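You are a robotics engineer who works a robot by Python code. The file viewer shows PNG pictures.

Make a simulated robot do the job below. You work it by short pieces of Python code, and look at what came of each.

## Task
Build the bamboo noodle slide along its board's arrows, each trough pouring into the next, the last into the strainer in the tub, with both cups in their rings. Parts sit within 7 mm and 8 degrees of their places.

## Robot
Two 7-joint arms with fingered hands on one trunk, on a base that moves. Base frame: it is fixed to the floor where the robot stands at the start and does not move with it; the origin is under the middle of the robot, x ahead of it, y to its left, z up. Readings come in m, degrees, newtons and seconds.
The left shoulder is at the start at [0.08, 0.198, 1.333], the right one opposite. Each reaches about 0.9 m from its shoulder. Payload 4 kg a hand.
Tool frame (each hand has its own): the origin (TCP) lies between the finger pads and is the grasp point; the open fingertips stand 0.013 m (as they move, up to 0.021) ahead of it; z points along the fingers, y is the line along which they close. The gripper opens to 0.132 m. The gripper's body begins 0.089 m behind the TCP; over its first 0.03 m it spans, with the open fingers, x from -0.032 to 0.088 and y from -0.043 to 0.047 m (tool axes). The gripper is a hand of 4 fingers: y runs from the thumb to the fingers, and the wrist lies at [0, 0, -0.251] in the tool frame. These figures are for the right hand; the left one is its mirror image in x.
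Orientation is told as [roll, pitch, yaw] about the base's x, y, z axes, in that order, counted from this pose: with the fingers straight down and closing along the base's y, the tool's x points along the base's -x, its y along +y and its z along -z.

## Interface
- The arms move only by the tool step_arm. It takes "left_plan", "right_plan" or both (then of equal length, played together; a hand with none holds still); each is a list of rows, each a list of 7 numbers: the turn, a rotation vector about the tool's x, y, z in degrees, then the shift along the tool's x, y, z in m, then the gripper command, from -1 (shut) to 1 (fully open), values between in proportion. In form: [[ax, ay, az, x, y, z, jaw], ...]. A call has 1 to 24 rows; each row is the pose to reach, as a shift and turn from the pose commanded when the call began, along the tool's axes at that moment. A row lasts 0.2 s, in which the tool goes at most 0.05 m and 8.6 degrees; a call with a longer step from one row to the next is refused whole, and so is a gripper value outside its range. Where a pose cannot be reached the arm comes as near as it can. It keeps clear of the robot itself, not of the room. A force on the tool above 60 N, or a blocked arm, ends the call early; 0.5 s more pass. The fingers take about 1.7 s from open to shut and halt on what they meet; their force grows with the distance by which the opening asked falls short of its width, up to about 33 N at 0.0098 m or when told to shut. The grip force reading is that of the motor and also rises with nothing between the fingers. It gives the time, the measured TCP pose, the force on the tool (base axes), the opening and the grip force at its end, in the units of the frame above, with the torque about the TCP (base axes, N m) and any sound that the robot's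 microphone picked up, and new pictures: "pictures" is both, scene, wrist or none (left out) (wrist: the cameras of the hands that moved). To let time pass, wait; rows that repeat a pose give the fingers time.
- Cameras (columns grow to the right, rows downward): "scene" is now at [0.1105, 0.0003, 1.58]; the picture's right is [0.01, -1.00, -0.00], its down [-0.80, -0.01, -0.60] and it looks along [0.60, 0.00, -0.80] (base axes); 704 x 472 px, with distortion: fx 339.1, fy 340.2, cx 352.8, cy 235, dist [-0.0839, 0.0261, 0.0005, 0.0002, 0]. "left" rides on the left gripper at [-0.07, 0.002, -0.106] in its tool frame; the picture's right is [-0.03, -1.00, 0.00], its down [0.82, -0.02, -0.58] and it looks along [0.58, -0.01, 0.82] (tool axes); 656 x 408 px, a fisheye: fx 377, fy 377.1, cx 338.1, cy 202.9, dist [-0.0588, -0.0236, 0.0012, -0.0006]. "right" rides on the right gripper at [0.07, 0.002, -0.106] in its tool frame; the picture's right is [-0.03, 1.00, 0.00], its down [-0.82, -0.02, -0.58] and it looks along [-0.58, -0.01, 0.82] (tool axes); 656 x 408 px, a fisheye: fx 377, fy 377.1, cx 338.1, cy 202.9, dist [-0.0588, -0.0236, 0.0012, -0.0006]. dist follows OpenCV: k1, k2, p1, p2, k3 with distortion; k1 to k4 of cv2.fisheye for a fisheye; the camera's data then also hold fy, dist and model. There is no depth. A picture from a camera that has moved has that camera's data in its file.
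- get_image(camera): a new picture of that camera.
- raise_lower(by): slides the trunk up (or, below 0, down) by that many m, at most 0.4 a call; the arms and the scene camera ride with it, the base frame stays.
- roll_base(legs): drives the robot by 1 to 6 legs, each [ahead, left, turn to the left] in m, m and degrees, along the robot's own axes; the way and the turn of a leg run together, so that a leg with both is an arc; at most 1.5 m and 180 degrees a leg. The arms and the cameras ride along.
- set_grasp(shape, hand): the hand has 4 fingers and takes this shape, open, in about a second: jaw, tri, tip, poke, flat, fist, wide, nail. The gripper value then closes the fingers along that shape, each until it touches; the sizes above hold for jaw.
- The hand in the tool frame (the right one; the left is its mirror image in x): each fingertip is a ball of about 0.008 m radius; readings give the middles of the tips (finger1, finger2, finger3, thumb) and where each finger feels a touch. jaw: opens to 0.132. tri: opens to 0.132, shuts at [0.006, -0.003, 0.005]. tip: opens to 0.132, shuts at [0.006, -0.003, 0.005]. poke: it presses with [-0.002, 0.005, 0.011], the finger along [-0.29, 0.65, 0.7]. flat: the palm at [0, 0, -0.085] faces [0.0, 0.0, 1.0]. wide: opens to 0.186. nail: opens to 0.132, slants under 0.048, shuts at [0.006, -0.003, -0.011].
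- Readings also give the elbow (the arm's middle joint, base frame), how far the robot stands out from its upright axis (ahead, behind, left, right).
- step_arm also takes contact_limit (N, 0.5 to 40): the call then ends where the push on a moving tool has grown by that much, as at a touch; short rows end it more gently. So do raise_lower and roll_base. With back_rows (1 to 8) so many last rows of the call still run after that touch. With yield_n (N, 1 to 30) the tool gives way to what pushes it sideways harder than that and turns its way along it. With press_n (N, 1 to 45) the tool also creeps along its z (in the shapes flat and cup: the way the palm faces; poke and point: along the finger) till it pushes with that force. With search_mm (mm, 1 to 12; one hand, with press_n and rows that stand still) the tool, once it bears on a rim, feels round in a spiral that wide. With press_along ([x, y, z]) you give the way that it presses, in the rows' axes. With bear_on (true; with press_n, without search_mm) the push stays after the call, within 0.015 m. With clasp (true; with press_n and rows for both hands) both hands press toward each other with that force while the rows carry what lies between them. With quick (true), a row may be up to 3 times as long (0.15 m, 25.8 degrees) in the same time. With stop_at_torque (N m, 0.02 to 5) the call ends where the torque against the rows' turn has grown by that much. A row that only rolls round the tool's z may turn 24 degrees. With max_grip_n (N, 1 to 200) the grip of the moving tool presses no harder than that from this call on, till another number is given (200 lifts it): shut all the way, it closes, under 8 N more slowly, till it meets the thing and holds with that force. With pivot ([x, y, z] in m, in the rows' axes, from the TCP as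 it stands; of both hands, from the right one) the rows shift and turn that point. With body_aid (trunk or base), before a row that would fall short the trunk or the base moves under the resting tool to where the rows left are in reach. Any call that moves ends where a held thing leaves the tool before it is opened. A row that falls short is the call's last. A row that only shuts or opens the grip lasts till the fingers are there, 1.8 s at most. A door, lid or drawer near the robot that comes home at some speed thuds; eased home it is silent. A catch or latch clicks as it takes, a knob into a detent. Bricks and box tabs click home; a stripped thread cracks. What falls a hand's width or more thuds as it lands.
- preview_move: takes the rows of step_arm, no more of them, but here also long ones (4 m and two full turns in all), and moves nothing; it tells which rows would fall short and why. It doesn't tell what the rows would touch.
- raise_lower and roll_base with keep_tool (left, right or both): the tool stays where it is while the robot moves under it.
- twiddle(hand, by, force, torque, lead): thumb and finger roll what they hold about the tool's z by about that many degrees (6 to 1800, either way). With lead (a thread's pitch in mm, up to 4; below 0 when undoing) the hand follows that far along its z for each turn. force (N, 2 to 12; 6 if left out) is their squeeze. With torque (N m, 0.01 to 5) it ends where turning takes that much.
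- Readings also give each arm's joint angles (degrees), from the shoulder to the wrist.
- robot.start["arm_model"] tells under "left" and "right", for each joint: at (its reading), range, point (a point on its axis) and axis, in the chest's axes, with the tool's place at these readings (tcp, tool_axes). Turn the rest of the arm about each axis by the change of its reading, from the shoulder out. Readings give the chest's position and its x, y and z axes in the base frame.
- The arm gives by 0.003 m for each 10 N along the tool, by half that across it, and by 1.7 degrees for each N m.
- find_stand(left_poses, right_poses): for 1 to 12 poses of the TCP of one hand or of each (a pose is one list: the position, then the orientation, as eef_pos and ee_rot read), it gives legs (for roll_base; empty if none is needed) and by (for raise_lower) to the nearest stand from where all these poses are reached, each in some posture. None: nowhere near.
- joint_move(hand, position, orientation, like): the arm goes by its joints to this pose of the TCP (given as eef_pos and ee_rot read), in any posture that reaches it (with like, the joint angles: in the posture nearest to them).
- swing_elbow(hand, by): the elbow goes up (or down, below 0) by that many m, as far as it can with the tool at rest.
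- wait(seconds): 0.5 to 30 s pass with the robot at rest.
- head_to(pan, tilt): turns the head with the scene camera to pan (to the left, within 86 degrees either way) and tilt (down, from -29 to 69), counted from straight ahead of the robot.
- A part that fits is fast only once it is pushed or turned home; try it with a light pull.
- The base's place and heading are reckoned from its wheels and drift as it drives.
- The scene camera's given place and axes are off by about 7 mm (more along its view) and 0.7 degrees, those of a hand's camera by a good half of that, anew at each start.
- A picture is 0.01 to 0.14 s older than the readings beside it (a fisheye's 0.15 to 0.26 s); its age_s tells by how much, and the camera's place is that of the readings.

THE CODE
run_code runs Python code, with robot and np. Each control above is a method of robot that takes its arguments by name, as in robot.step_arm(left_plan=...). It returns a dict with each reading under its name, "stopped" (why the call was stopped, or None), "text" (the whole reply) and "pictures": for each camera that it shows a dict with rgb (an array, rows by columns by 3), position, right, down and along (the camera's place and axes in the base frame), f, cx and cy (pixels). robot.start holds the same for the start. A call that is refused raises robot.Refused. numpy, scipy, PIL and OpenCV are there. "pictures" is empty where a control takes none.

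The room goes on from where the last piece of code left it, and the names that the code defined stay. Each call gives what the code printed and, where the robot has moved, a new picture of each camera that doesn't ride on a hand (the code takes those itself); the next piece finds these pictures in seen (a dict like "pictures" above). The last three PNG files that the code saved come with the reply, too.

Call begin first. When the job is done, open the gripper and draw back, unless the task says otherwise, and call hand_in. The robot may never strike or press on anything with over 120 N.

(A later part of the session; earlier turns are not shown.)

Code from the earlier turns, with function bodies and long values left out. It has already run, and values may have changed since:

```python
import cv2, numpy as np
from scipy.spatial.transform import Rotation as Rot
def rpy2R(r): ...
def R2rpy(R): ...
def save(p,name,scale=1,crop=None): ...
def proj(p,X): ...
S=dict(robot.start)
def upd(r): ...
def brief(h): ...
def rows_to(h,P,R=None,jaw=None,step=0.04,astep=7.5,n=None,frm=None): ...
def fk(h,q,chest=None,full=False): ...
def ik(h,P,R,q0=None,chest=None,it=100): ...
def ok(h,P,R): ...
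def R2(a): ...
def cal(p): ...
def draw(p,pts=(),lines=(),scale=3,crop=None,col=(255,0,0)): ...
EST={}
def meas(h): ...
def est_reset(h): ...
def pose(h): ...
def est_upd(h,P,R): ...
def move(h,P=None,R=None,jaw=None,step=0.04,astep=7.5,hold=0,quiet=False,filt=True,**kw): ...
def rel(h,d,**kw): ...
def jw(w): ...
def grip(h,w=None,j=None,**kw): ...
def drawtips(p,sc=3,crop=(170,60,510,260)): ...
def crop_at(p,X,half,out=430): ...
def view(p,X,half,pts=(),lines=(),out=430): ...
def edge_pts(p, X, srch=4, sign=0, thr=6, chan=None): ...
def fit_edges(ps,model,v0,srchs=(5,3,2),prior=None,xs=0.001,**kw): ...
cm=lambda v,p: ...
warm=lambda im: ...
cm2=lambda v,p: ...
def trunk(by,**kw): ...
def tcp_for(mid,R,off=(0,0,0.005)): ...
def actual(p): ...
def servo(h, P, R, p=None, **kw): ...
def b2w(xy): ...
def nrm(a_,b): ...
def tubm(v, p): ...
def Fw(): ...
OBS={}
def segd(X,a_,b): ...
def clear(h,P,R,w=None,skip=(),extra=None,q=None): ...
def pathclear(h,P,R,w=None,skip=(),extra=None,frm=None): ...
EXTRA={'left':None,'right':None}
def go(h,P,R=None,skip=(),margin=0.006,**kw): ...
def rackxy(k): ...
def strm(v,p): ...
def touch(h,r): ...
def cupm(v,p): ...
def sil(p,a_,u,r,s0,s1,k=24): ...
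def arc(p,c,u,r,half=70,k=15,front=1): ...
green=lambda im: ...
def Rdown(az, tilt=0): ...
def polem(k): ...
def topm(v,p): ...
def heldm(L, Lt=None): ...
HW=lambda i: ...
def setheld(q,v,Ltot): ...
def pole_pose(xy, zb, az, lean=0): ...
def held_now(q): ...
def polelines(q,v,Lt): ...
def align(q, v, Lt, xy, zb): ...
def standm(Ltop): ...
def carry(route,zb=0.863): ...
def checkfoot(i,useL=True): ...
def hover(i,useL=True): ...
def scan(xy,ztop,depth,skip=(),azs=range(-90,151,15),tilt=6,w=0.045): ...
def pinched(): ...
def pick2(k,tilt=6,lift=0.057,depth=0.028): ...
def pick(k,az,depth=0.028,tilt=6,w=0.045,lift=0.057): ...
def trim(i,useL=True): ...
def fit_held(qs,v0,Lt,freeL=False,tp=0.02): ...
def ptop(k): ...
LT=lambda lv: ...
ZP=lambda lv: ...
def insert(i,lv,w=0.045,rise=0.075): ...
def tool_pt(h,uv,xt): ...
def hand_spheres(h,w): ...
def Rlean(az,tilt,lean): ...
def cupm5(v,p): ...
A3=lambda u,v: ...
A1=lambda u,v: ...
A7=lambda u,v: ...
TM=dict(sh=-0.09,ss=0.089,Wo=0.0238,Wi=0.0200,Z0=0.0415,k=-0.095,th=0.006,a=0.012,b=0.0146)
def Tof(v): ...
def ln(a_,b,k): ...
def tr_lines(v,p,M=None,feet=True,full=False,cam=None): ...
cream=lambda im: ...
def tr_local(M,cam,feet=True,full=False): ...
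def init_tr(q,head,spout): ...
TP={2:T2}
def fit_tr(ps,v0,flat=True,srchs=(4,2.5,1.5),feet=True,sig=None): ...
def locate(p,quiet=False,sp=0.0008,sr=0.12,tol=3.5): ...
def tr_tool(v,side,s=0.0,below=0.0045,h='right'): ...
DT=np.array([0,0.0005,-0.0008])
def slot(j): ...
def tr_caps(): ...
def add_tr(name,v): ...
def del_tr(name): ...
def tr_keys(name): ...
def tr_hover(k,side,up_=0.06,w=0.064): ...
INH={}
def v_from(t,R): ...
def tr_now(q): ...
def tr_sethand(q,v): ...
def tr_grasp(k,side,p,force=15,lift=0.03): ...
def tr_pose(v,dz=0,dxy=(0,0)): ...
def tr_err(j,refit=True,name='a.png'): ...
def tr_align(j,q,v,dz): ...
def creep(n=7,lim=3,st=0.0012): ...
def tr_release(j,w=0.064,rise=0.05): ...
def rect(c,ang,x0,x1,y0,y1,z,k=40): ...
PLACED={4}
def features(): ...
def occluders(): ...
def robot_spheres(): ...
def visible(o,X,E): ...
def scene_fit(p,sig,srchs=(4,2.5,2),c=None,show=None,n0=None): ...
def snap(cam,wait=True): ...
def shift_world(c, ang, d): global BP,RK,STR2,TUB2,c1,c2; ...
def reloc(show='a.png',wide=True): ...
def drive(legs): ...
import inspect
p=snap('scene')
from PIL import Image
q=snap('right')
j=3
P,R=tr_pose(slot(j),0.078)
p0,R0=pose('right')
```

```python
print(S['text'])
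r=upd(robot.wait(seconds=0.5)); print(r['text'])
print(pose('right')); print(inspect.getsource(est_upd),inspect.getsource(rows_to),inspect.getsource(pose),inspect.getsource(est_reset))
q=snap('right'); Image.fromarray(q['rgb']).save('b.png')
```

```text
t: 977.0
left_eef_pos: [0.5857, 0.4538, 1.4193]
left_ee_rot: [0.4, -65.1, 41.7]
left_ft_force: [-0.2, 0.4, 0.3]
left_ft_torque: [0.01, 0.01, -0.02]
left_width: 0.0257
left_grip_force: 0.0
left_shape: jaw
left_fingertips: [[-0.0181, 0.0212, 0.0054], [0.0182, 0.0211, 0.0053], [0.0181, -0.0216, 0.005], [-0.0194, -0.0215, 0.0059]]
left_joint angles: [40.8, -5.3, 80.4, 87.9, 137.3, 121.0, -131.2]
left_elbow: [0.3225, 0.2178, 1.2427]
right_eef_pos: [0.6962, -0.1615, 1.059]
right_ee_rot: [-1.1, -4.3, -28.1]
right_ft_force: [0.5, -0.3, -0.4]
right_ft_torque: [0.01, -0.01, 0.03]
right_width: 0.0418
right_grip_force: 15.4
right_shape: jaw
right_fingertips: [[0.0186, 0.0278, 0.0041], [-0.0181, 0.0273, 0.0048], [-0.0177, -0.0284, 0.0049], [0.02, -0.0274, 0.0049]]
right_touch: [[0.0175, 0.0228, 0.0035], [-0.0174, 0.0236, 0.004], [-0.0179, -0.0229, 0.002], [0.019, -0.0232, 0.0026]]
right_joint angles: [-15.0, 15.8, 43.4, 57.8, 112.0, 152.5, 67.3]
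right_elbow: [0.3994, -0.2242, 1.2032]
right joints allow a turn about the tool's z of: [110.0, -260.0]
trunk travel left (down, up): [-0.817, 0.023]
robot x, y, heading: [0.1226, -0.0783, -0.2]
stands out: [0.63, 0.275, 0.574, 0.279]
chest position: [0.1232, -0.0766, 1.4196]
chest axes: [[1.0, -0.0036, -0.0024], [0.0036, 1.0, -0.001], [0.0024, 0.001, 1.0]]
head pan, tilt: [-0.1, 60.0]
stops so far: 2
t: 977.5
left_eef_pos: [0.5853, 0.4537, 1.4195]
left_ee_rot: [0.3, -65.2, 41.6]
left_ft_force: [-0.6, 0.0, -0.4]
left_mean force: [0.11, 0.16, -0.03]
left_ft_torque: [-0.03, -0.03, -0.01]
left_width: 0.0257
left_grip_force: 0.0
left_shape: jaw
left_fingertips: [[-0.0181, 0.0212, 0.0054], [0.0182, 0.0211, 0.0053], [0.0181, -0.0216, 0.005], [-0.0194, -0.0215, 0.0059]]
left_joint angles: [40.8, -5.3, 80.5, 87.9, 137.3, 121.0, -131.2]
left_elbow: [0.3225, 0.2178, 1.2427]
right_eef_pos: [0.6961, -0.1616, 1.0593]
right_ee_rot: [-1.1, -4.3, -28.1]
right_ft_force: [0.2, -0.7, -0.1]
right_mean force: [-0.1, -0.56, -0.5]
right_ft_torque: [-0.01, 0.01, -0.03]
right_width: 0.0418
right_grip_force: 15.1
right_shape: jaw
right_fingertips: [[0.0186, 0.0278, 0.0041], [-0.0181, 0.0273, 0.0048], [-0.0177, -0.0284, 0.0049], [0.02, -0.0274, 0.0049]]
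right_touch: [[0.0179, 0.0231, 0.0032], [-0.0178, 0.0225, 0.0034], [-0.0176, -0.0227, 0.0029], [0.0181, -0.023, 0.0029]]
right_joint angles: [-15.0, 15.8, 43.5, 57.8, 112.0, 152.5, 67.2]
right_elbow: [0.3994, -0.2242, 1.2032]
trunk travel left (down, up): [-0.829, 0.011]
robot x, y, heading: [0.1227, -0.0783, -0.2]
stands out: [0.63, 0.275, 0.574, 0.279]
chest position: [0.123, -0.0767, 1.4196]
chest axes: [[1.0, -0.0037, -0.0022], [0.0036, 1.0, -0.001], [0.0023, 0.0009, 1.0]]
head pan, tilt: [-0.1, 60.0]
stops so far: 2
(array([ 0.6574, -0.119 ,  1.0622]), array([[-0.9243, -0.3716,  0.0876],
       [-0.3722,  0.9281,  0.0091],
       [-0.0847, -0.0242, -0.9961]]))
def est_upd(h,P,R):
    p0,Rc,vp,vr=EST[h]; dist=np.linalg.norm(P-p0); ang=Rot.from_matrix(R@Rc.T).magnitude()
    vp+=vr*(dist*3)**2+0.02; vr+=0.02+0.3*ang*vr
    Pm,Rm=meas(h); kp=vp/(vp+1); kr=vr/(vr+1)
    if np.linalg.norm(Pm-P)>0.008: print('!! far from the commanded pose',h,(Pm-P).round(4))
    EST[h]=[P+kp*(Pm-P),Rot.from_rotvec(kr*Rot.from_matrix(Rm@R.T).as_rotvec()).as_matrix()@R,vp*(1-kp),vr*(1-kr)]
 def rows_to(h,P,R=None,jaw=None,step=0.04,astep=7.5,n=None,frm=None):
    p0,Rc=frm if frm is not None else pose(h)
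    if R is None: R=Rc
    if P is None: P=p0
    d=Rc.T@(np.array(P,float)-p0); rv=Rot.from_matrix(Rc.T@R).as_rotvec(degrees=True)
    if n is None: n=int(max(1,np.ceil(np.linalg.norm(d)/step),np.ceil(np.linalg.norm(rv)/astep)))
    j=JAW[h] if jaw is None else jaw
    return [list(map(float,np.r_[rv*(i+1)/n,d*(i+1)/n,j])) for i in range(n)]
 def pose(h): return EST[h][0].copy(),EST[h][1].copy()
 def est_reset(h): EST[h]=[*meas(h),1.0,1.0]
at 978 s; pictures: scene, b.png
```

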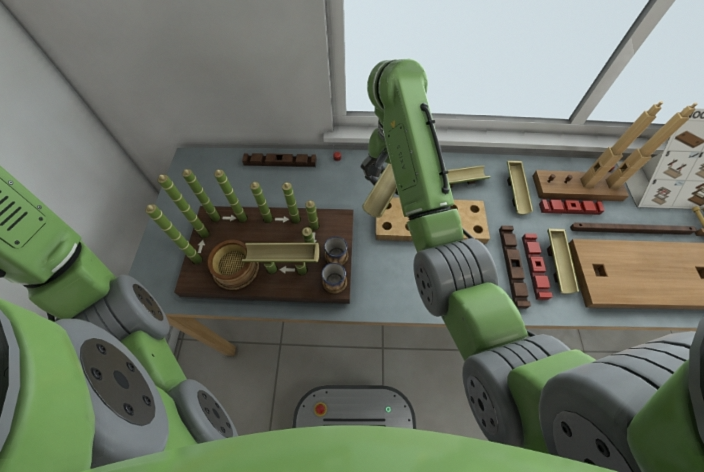

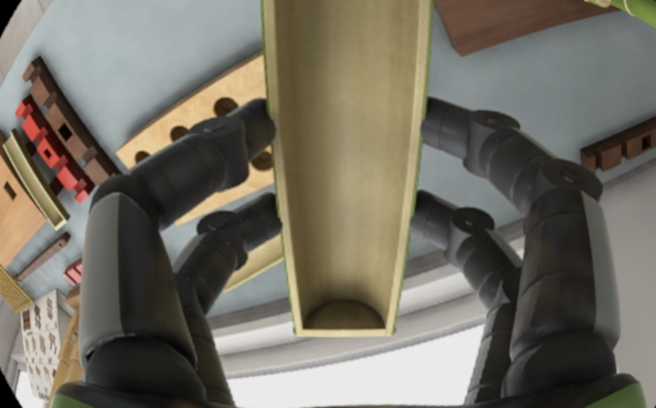

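```python
print(R.round(4),R0.round(4),p0); print(meas('right')); print(EST['right']); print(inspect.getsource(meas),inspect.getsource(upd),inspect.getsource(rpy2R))
print(np.array(rows_to('right',[0.64,-0.10,P[2]],R,None,0.02,6,frm=(np.array([0.5433,-0.2483,1.0641]),R0))).round(4))
print(fk('right',np.array(S['right_joint angles']))[:2])
```

```text
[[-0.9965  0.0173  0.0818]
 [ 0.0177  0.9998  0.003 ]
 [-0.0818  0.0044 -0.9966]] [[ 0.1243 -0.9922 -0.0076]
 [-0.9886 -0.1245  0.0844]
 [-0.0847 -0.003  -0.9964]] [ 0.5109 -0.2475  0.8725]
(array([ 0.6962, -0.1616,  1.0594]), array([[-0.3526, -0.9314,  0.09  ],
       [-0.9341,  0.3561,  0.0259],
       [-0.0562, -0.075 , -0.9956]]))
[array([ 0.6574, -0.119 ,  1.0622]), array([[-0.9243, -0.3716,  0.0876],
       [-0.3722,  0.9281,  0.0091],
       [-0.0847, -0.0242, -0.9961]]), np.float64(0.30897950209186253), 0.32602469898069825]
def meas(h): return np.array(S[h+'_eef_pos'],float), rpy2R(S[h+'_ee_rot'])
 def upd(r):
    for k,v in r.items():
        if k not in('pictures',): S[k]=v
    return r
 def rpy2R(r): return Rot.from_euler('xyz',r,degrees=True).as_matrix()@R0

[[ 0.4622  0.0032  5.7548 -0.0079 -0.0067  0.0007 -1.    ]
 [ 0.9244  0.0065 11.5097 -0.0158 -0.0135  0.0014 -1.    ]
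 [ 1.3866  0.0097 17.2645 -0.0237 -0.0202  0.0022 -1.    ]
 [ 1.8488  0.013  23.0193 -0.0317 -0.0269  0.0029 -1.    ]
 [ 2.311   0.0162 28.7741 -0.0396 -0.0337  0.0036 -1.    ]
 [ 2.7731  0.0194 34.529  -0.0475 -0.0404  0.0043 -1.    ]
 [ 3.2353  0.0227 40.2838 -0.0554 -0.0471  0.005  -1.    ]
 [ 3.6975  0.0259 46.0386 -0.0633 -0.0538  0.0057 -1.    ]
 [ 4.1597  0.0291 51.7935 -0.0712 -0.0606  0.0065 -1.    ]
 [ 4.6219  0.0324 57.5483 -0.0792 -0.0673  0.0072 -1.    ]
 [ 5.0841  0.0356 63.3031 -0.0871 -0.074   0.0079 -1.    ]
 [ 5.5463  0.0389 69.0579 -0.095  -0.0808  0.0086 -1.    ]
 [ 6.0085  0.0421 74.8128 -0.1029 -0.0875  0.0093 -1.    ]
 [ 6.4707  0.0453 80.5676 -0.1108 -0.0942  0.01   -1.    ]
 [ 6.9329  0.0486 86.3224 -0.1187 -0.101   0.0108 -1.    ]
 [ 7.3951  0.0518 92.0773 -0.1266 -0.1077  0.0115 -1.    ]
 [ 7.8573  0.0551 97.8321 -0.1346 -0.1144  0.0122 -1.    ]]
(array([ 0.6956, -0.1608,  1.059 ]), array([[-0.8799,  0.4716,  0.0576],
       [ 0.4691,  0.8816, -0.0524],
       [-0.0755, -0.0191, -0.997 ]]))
at 978 s; pictures: none, as the robot has not moved
```

```python
R0=np.diag([-1.,1,-1])
def rpy2R(r): return Rot.from_euler('xyz',r,degrees=True).as_matrix()@np.diag([-1.,1,-1])
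for h_ in EST: est_reset(h_)
print(meas('right'),fk('right',np.array(S['right_joint angles']))[:2])
import types,dis
G=globals(); used={}
def names(co):
    s={i.argval for i in dis.get_instructions(co) if i.opname in('LOAD_GLOBAL',)}
    for c_ in co.co_consts:
        if isinstance(c_,types.CodeType): s|=names(c_)
    return s
for k_,f_ in list(G.items()):
    if isinstance(f_,types.FunctionType) and f_.__globals__ is G:
        for n_ in names(f_.__code__):
            if n_ in G and not isinstance(G[n_],(types.FunctionType,types.ModuleType,type)): used.setdefault(n_,[]).append(k_)
print({k_:v_[:4] for k_,v_ in used.items()})
print([k_ for k_,f_ in G.items() if isinstance(f_,types.FunctionType)])
```

```text
(array([ 0.6962, -0.1616,  1.0594]), array([[-0.8796,  0.4722,  0.0571],
       [ 0.4697,  0.8813, -0.0522],
       [-0.075 , -0.0191, -0.997 ]])) (array([ 0.6956, -0.1608,  1.059 ]), array([[-0.8799,  0.4716,  0.0576],
       [ 0.4691,  0.8816, -0.0524],
       [-0.0755, -0.0191, -0.997 ]]))
{'R0': ['R2rpy'], 'S': ['upd', 'brief', 'fk', 'ik'], 'EST': ['pose', 'move', 'est_reset', 'est_upd'], 'JAW': ['rows_to', 'move', 'go', 'clear'], 'robot': ['move', 'prev', 'prevpath', 'ok'], 'AM': ['fk', 'ik', 'f', 'sols'], 'MOUNT': ['b', 'cal', 'best', 'locate'], 'EXTRA': ['go', 'setheld', 'insert', 'tr_sethand'], 'use': ['res'], 'BP': ['b2w', 'features', 'shift_world'], 'RB': ['tubm'], 'DEP': ['tubm'], 'FB': ['Fw'], 'OBS': ['locate', 'clear', 'insert', 'pick2'], 'ZB': ['locate', 'standm', 'checkfoot', 'hover'], 'RK': ['rackxy', 'features', 'shift_world'], 'LV': ['ptop', 'pick2'], 'ZR': ['pm', 'polem', 'features'], 'k': ['pm'], 'up': ['pm', 'polem', 'insert'], 'RP': ['polem', 'topm', 'heldm', 'standm'], 'HB': ['HW'], 'HELD': ['setheld', 'pole_pose', 'held_now', 'fit_held'],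 'PIN': ['fit_held', 'pick', 'scan', 'pick2'], 'RO': ['fit_held', 'standm', 'insert'], 'RKD': ['pick'], 'PICS': ['tool_pt', '_snap'], 'TM': ['tr_lines', 'tr_tool', 'tr_caps', 'features'], 'ZT': ['init_tr'], 'DT': ['slot', 'tr_err', 'features'], 'TP': ['tr_hover', 'tr_grasp', 'shift_world'], 'INH': ['tr_now', 'tr_sethand', 'tr_grasp', 'tr_pose'], 'LVI': ['tr_err', 'features'], 'RR': ['features'], 'c2': ['features', 'occluders', 'shift_world'], 'STR2': ['features', 'occluders', 'shift_world'], 'BR': ['features'], 'c1': ['features', 'occluders', 'shift_world'], 'PLACED': ['features'], 'NOM': ['_snap'], 'TUB2': ['shift_world']}
['rpy2R', 'R2rpy', 'save', 'camR', 'Kmat', 'ray', 'proj', 'onz', 'tri', 'a', 'upd', 'pose', 'brief', 'rows_to', 'move', 'prev', 'fk', 'ik', 'prevpath', 'z_', 'A', 'B', 'b', 'tips', 'snap', 'ok', 'go', 'grid', 'ortho', 'side', 'least_squares', 'patch', 'isbrown', 'det_arrow', 'det_hole', 'detect', 'adj', 'unpack', 'res', 'f', 'R2', 'cal', 'best', 'Z7', 'Z8', 'Z3', 'sols', 'res2', 'draw', 'circ', 'meas', 'est_reset', 'est_upd', 'rel', 'jw', 'grip', 'drawtips', 'crop_at', 'view', 'edge_pts', 'fit_edges', 'cm', 'warm', 'cm2', 'trunk', 'tcp_for', 'actual', 'servo', 'b2w', 'nrm', 'tubm', 'Fw', 'locate', 'hand_spheres', 'segd', 'clear', 'pathclear', 'rackxy', 'ptop', 'strm', 'touch', 'cupm', 'sil', 'arc', 'green', 'pm', 'Rdown', 'polem', 'topm', 'heldm', 'HW', 'setheld', 'pole_pose', 'held_now', 'polelines', 'fit_held', 'align', 'standm', 'LT', 'pick', 'carry', 'checkfoot', 'hover', 'insert', 'scan', 'pinched', 'pick2', 'trim', 'ZP', 'tool_pt', 'Rlean', 'cupm5', 'A3', 'A1', 'A7', 'Tof', 'ln', 'tr_local', 'tr_lines', 'cream', 'init_tr', 'fit_tr', 'tr_tool', 'slot', 'tr_caps', 'add_tr', 'del_tr', 'tr_keys', 'tr_hover', 'v_from', 'tr_now', 'tr_sethand', 'tr_grasp',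 'tr_pose', 'tr_err', 'tr_align', 'creep', 'tr_release', 'rect', 'features', 'occluders', 'robot_spheres', 'visible', 'scene_fit', '_snap', 'shift_world', 'reloc', 'drive', 'names', 'f_']
at 978 s; pictures: none, as the robot has not moved
```

```python
j=3
P,R=tr_pose(slot(j),0.072); print(P)
go('right',[0.66,-0.09,P[2]],R,step=0.02,astep=6)
print(ok('right',P,R))
P2,R2_=tr_pose(slot(j),0.05); print(ok('right',P2,R2_),pathclear('right',P2,R2_,S['right_width'],(),EXTRA['right']))
```

```text
[0.6701 0.0308 1.0577]
clear (0.1122, 'S4_0', 206) right pos [0.6599, -0.0887, 1.0573] rot [0.6, -4.4, -0.9] F [0.0, -0.1, -1.3] T [-0.02, -0.02, 0.01] w 0.0418 g 14.4 q [-22.9, 9.7, 48.6, 60.0, 116.2, 150.8, 50.5] stop None
True
True (0.0292, 'P6', 204)
at 979 s; pictures: scene
```

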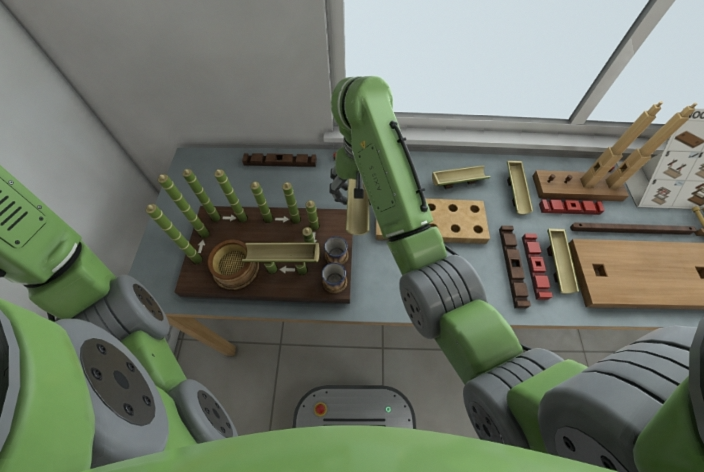

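```python
P2,R2_=tr_pose(slot(j),0.05); go('right',P2,R2_,step=0.015)
P2,R2_=tr_pose(slot(j),0.03); go('right',P2,R2_,step=0.006,skip=('P6','P7'))
q,v,e=tr_err(j)
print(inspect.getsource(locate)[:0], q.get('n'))
```

```text
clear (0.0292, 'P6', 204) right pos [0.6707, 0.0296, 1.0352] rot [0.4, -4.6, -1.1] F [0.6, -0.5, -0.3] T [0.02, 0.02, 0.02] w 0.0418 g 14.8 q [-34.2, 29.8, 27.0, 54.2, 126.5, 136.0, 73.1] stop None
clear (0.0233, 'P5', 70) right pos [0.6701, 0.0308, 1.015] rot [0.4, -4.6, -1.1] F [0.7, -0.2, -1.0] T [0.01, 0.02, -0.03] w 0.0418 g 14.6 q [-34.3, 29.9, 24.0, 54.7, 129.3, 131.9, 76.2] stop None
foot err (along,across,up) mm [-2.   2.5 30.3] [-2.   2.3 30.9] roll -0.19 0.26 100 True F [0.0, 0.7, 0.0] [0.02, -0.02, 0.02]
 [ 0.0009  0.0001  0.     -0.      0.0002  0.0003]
at 983 s; pictures: scene, a.png
```

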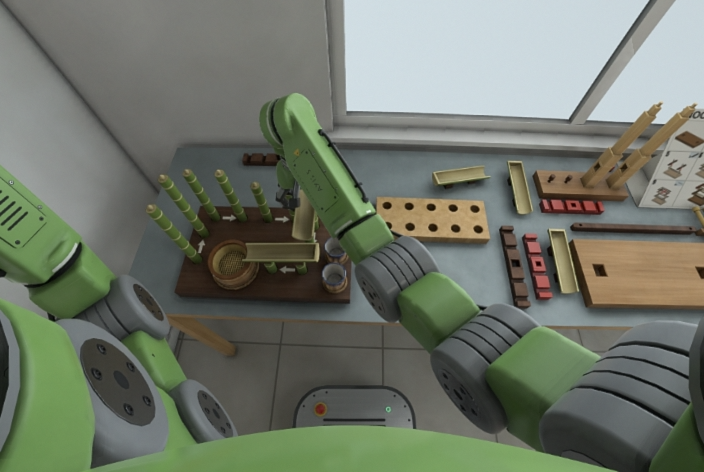

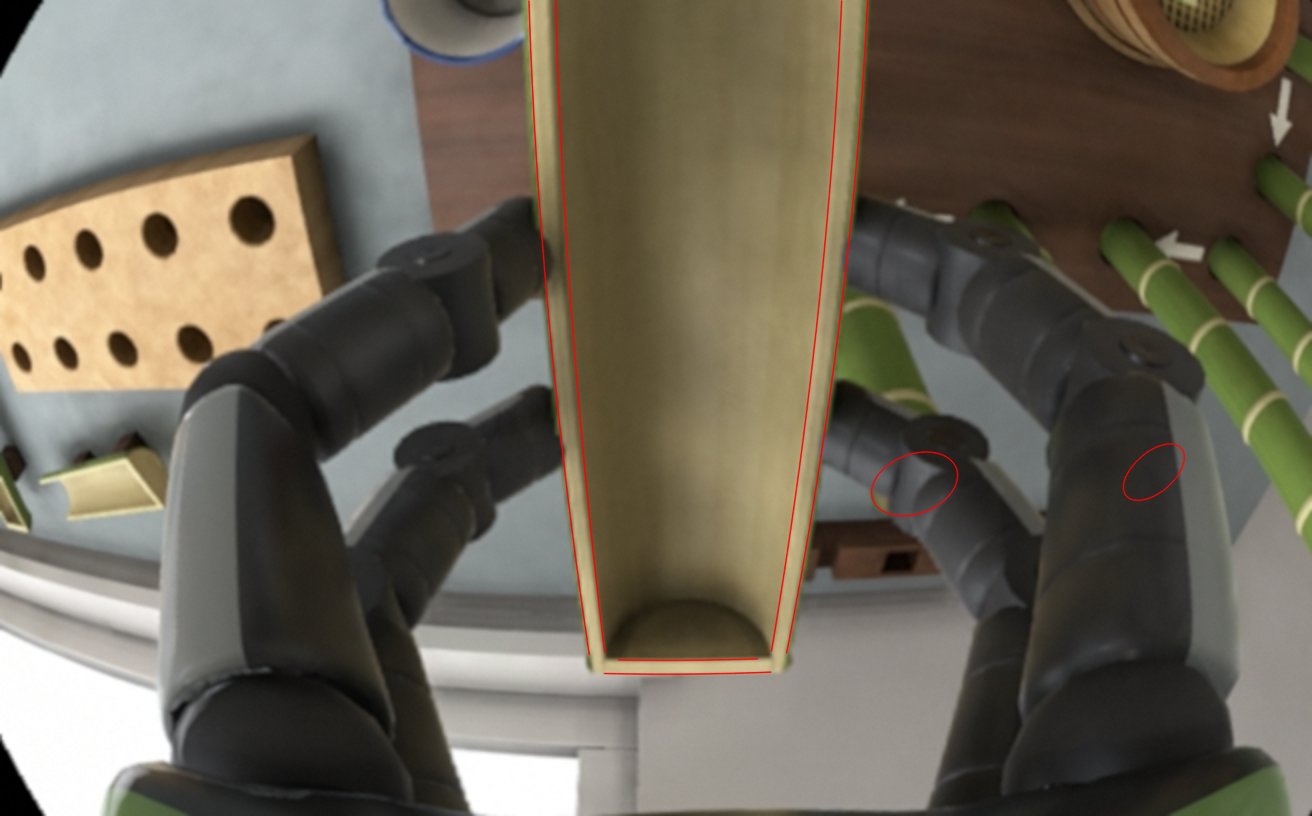

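```python
def ferr(v,j):
    t,R=Tof(v); ts,Rs=Tof(slot(j)); return np.array([Rs.T@(t+R@[c,0,0]-ts)-[c,0,0] for c in(-0.04,0.04)])
def head_err(j,v,name='b.png'):
    s=snap('scene'); qq,n,st=scene_fit(s,np.r_[np.radians([0.1,0.1,0.2]),0.002,0.002,0.001],srchs=(4,2.5,2))
    E=s['rob']; cam=Tof(v)[1].T@(qq['position']-v[:3])
    def mdl(v_,p):
        return tr_lines(v_,p,cam=cam,feet=False)
    sig=np.array([.01,.01,.0007,.02,.003,.003])
    vv,m,nn=fit_edges([qq],mdl,v,srchs=(3,2,1.5),xs=[.001]*3+[.01]*3,chan=cream,prior=lambda x:(x-v)/sig)
    print('head: foot err',(ferr(vv,j)*1000).round(1).tolist(),round(m,2),nn,st)
    im=draw(qq,[],tr_lines(vv,qq,feet=False),5); u=(proj(qq,np.array([v[:3]]))[0]*5).astype(int)
    save(np.ascontiguousarray(im[max(0,u[1]-350):u[1]+350,max(0,u[0]-450):u[0]+450]),name); return vv
tr_sethand(q,v); tr_align(j,q,v,0.021); q,v,e=tr_err(j); vv=head_err(j,v)
```

```text
foot err (along,across,up) mm [ 1.  -0.8 21.8] [ 1.  -1.1 22. ] roll 0.42 0.27 104 True F [0.7, -0.1, -1.1] [0.0, -0.01, -0.01]
head: foot err [[5.9, -0.9, 21.8], [5.9, -0.9, 22.0]] 0.15 73 (473, 0.22)
at 985 s; pictures: scene, a.png, b.png
```

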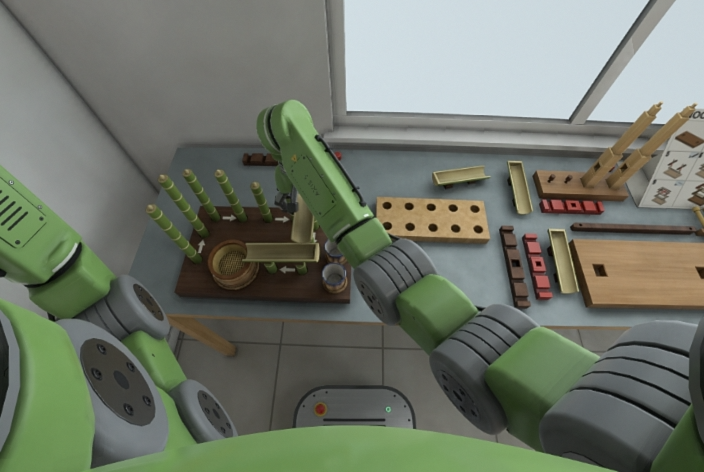

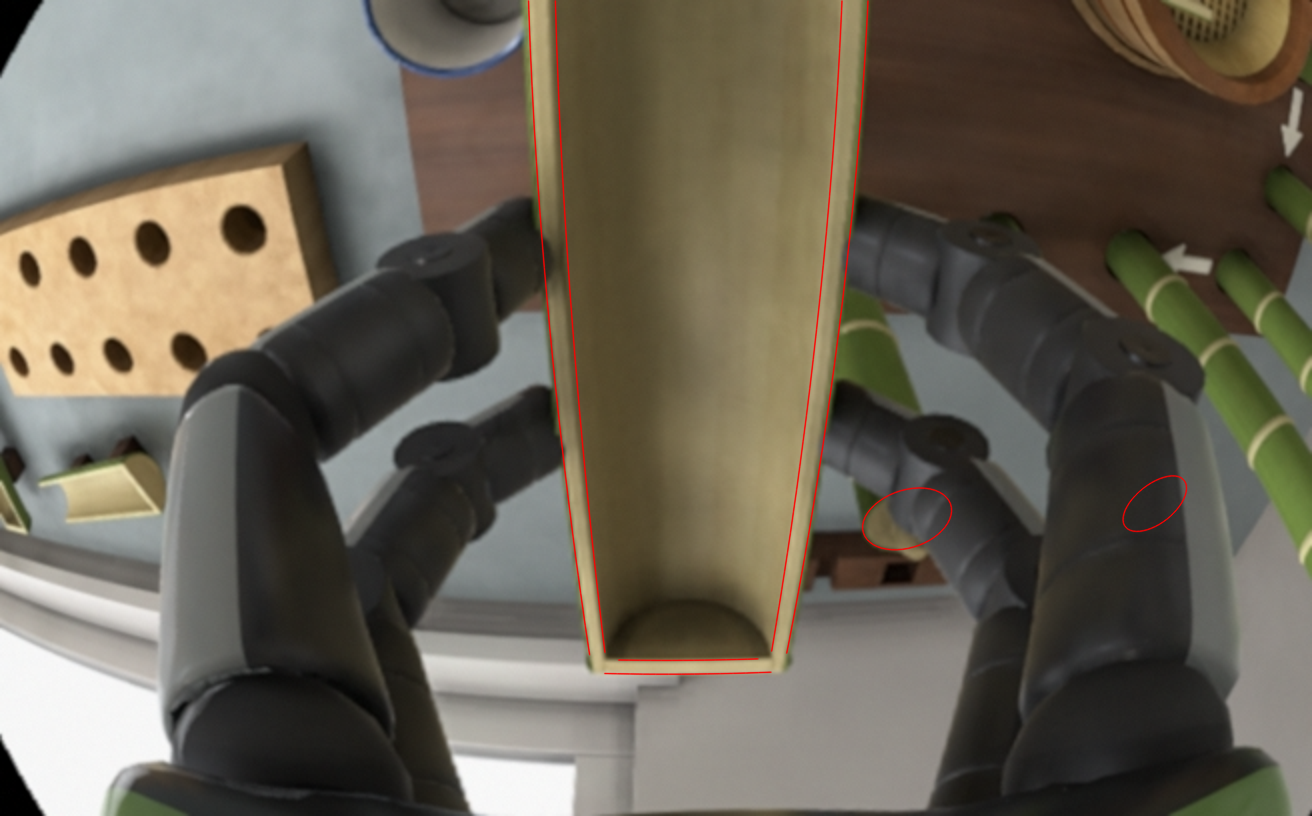

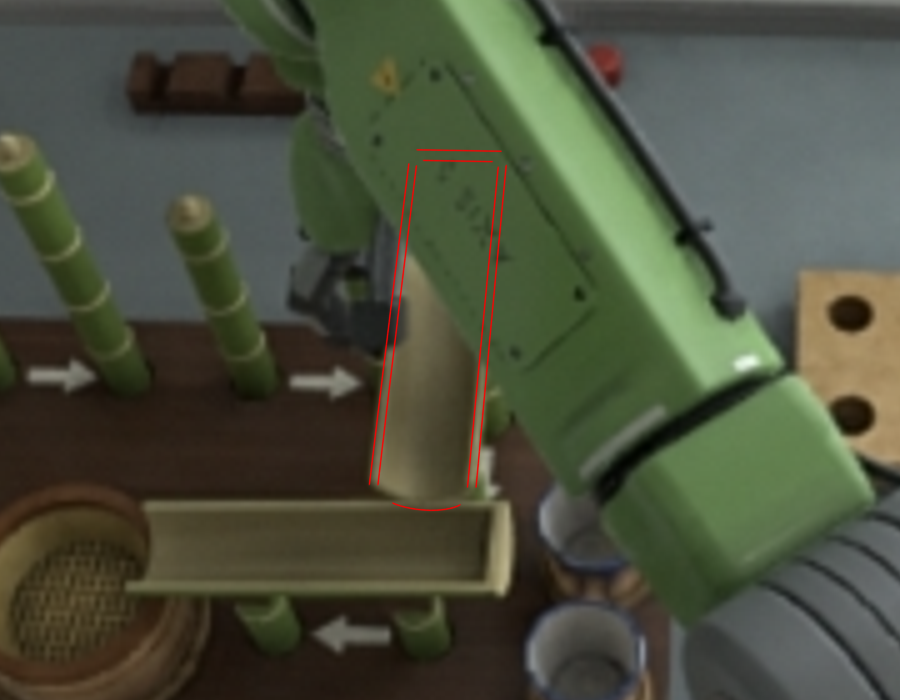

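```python
def lower(j,e,gain=0.7):
    em=np.mean(e,0); Rs=Tof(slot(j))[1]; d=-gain*(Rs@np.r_[em[:2],0])
    rel('right',d,filt=False,quiet=True); z0=S['right_eef_pos'][2]
    r=rel('right',[0,0,-(em[2]-0.003)],step=0.0015,contact_limit=3,filt=False)
    print('height now mm',round((em[2]-(z0-S['right_eef_pos'][2]))*1000,1)); return r
r=lower(j,e)
q,v,e=tr_err(j)
```

```text
right pos [0.6676, 0.0316, 0.9875] rot [-0.1, -5.1, -1.0] F [-0.7, -0.5, -0.4] T [0.02, -0.02, -0.04] w 0.0416 g 14.7 q [-34.9, 30.2, 20.1, 54.7, 132.6, 125.7, 80.7] stop None
height now mm 2.2
foot err (along,across,up) mm [ 0.3 -0.1  2.1] [ 0.3 -0.3  2.2] roll 0.13 0.24 102 False F [-0.2, -0.3, -1.3] [-0.04, -0.02, 0.0]
at 989 s; pictures: scene, a.png
```

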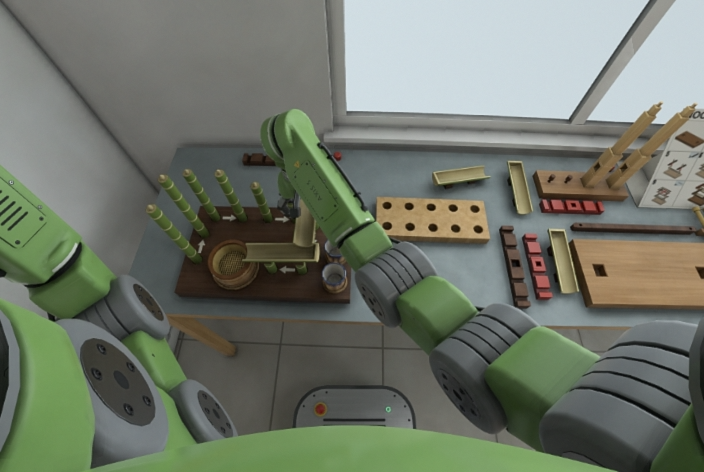

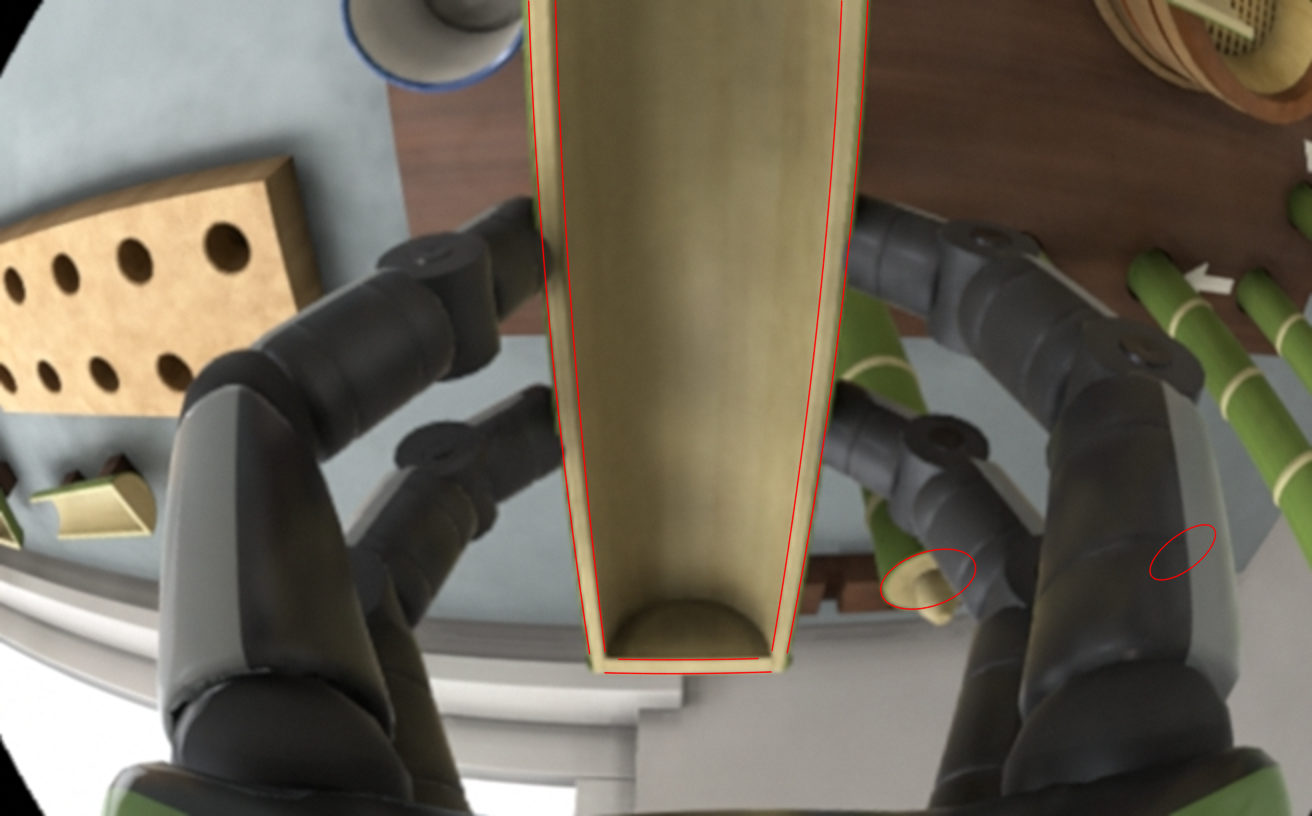

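```python
b_=creep(n=6); q,v,e=tr_err(j); print(b_)
```

```text
0.9871 [0.7, -0.2, -0.4] [-0.03, 0.0, -0.01]
0.987 [0.0, 0.5, -0.5] [0.04, 0.01, 0.0]
0.9867 [0.4, -0.6, 1.0] [0.04, -0.03, 0.01]
0.9849 [-0.8, 0.5, 4.5] [0.0, 0.01, -0.03]
foot err (along,across,up) mm [-0.3  0.3  0.7] [-0.3  0.1  0.8] roll 0.12 0.22 105 False F [-0.7, 0.3, 4.9] [0.06, -0.04, -0.01]
True
at 992 s; pictures: scene, a.png
```

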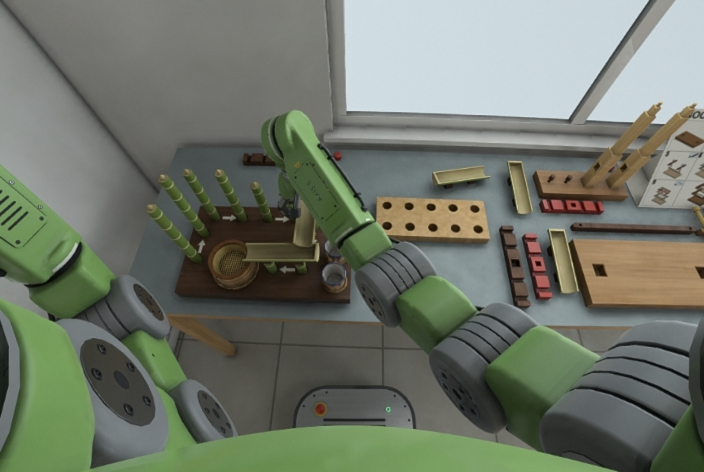

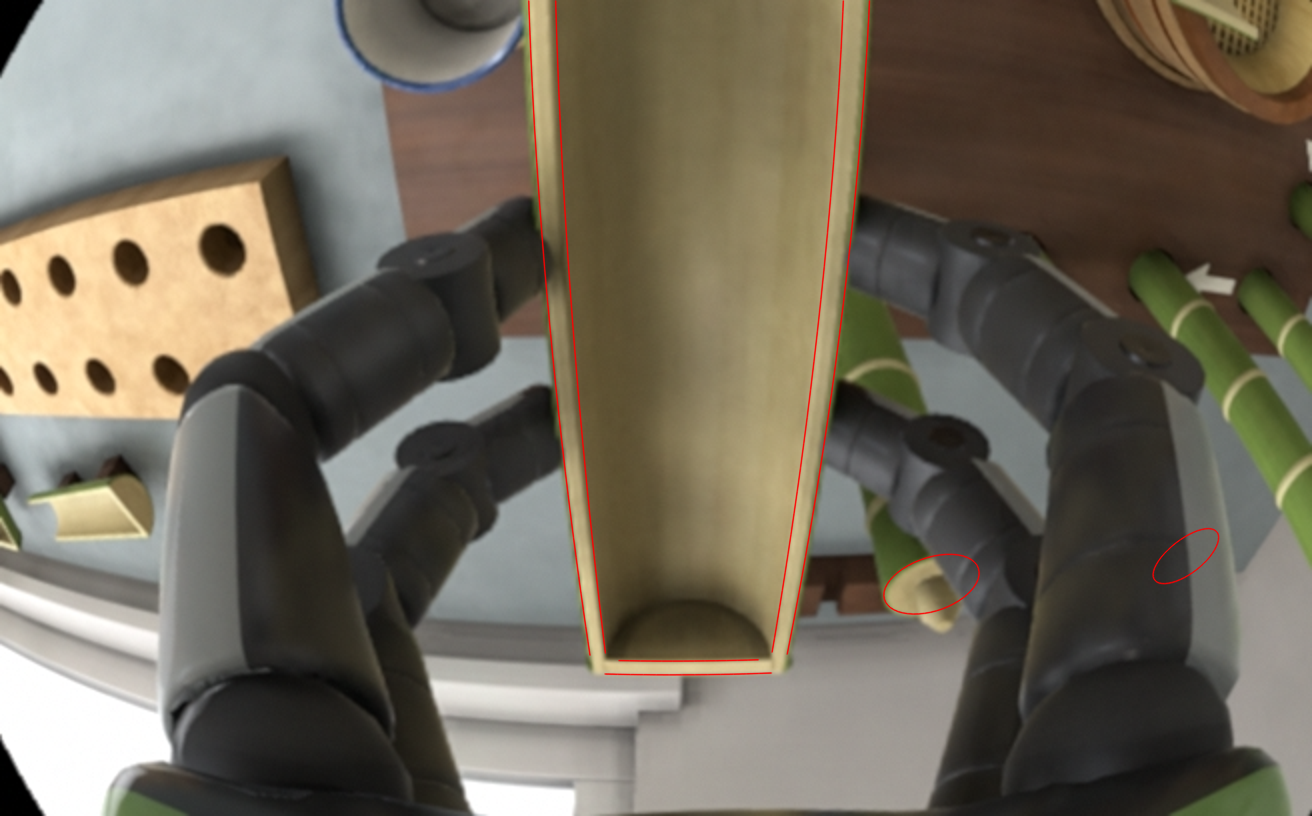

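```python
tr_release(3); PLACED.add(3)
go('right',[0.62,-0.22,1.05],Rdown(20,0),step=0.025)
def head_check(js,name='b.png',zoom=4):
    s=snap('scene'); qq,n,st=scene_fit(s,np.r_[np.radians([0.1,0.1,0.2]),0.002,0.002,0.001],srchs=(4,2.5,2)); L=[]
    for j in js:
        v,m,nn=fit_tr([qq],slot(j),flat=False,srchs=(3,2,1.5),feet=False,sig=np.array([.01,.01,.002,.05,.01,.01]))
        print('slot',j,(ferr(v,j)*1000).round(1).tolist(),round(m,2),nn); L+=tr_lines(slot(j),qq,feet=False)
    u=(proj(qq,np.array([[0.66,0.17,0.97]]))[0]*zoom).astype(int); im=draw(qq,[],L,zoom)
    save(np.ascontiguousarray(im[max(0,u[1]-100*zoom):u[1]+100*zoom,max(0,u[0]-150*zoom):u[0]+150*zoom]),name)
head_check([3,4])
```

```text
released [-0.3  0.   2. ] [ 0.04 -0.88 -0.08] 0.2 115
clear (0.035, 'S3_0', 9) right pos [0.6204, -0.2195, 1.0517] rot [0.0, 0.3, 19.8] F [-0.3, -0.2, 0.9] T [0.01, -0.02, 0.01] w 0.064 g 0.1 q [-8.0, -11.7, 71.9, 53.1, 118.3, 149.9, 16.2] stop None
slot 3 [[0.1, -0.5, 0.1], [0.1, 0.2, 0.1]] 0.14 137
slot 4 [[-0.5, -3.4, 0.2], [-0.5, -4.1, 0.2]] 0.12 119
at 1000 s; pictures: scene, b.png
```

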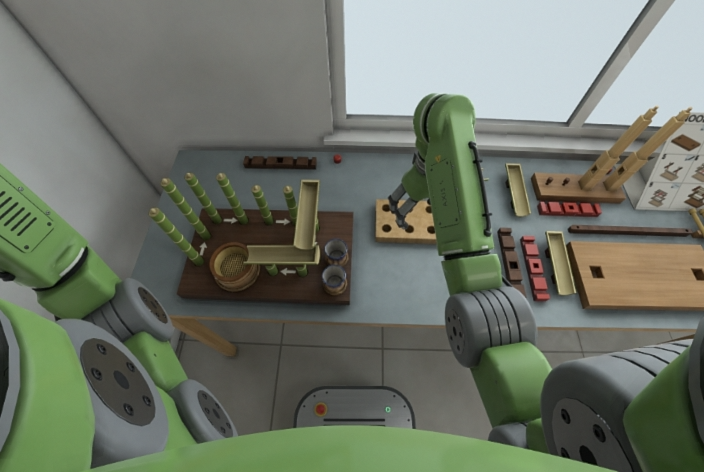

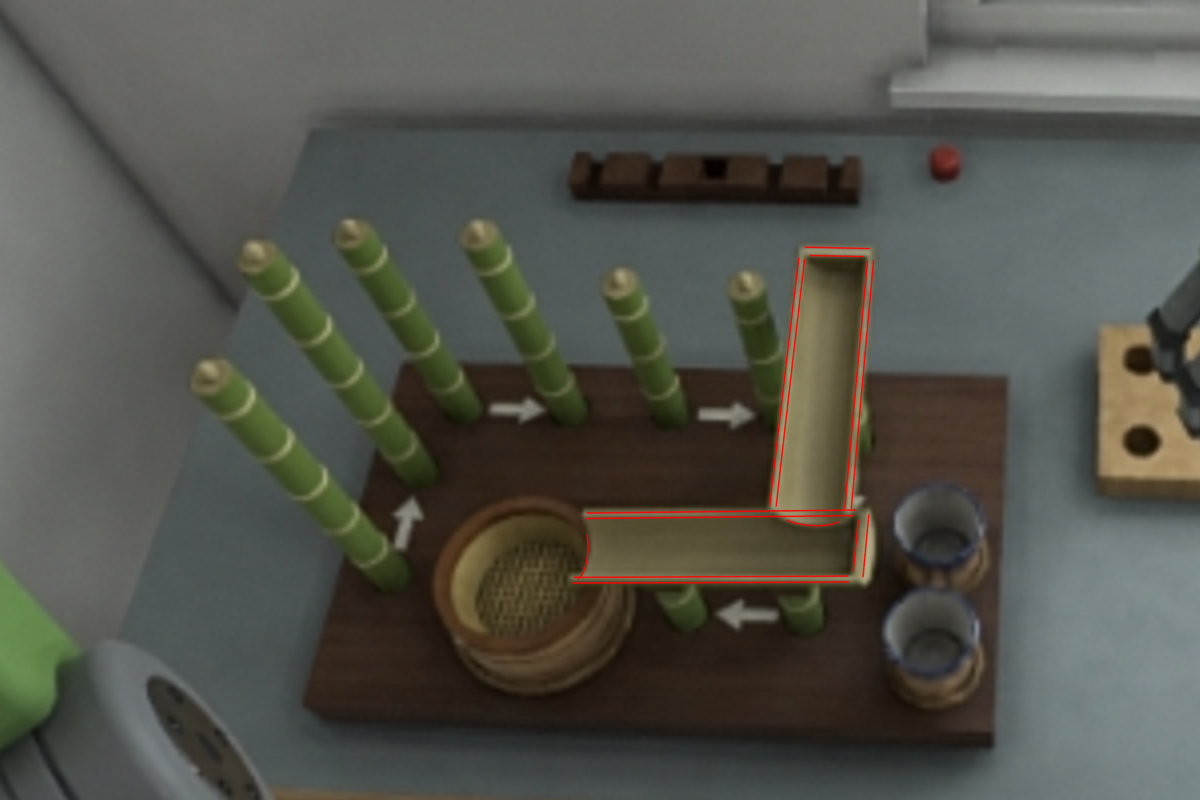

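```python
for k_ in (5,3,4):
  for sd in (-1,1):
    P,R=tr_tool(TP[k_],sd); qq,ee=ik('right',P,R); print(k_,sd,P.round(3),R2rpy(R).round(1),qq.round(0),round(ee,4))
P,R=tr_tool(TP[5],-1); print(ok('right',P+[0,0,0.12],R),ok('right',P,R))
s=snap('scene'); q=cal(s); im=draw(q,[],sum([tr_lines(TP[k_],q) for k_ in(3,4,5)],[]),4); save(np.ascontiguousarray(im[400:1300,1600:2816]),'a.png')
```

```text
5 -1 [ 0.602 -0.651  0.842] [-0.4 -3.8 -3.6] [ 44.  39.   9.  25. 158.  83.  25.] 0.0001
5 1 [ 0.602 -0.651  0.842] [  0.4   3.8 176.4] [  44.   39.   18.   11.  161.   76. -153.] 0.0
3 -1 [ 0.892 -0.415  0.842] [  0.   -5.  103.8] [ 13.  67. -14.  15. 163.  77. -47.] 0.1314
3 1 [ 0.892 -0.415  0.842] [ -0.    5.  -76.2] [ 13.  59.  -9.  24. 159.  85. 130.] 0.1312
4 -1 [ 0.857 -0.587  0.842] [ 0.  -5.  -1.4] [ 26.  68. -15.  14. 163.  68.  48.] 0.1265
4 1 [ 0.857 -0.587  0.842] [ -0.    5.  178.6] [  26.   71.  -17.   10.  163.   65. -131.] 0.1246
True True
at 1001 s; pictures: scene, a.png
```

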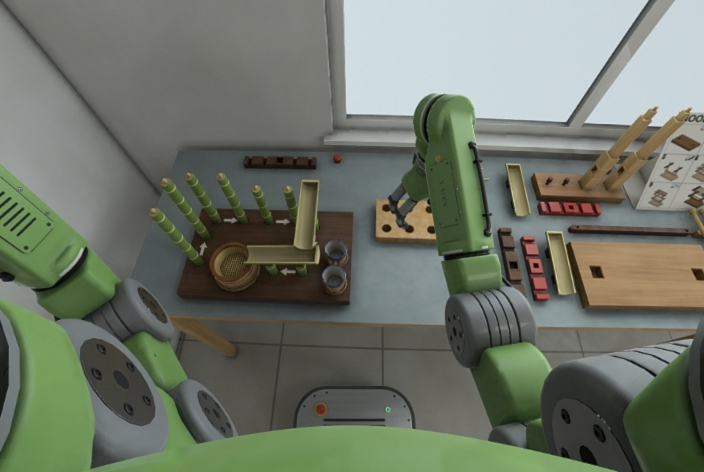

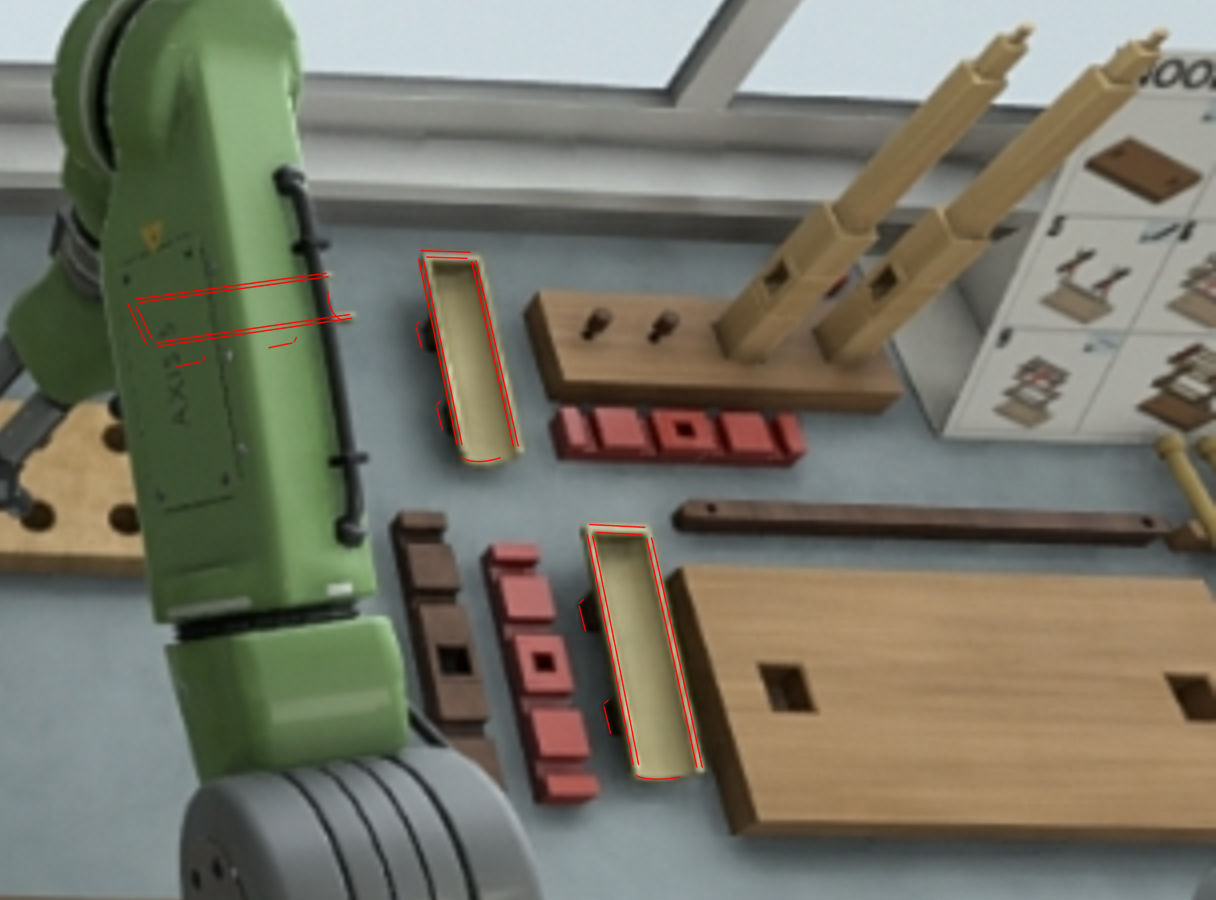

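```python
TP[5][4:]=0
P,R=tr_tool(TP[5],-1)
go('right',[0.62,-0.45,1.05],R,step=0.03)
trunk(-0.06)
go('right',P+[0,0,0.13],R,jaw=jw(0.066),step=0.025)
pA=snap('right'); save(draw(cal(pA),[],tr_lines(TP[5],cal(pA)),2),'b.png')
pT=tr_hover(5,-1,up_=0.06,w=0.066)
```

```text
clear (0.184, 'cupB', 9) right pos [0.6221, -0.4515, 1.0532] rot [0.2, -5.0, -3.5] F [0.6, -1.0, 0.0] T [0.01, 0.01, 0.0] w 0.064 g 0.1 q [23.3, -6.3, 64.2, 57.2, 125.6, 143.2, 14.4] stop None
chest [0.1221, -0.078, 1.3747] None
clear (0.1179, 'T5_6', 18) right pos [0.6014, -0.6503, 0.9735] rot [0.2, -4.9, -3.4] F [0.5, -0.3, 0.9] T [0.02, -0.01, 0.0] w 0.0654 g 0.0 q [44.4, 21.0, 43.9, 40.4, 138.3, 127.1, 4.5] stop None
fit [ 0.6009 -0.6485  0.8008] [177.34  -0.    -0.  ] 0.19 126 moved mm [-0.5  2.4 -0.2]
(0.1364, 'T4_6', 9) True [44.3, 22.3, 33.3, 41.4, 145.7, 113.9, 12.2]
at 1009 s; pictures: scene, b.png, a.png
```

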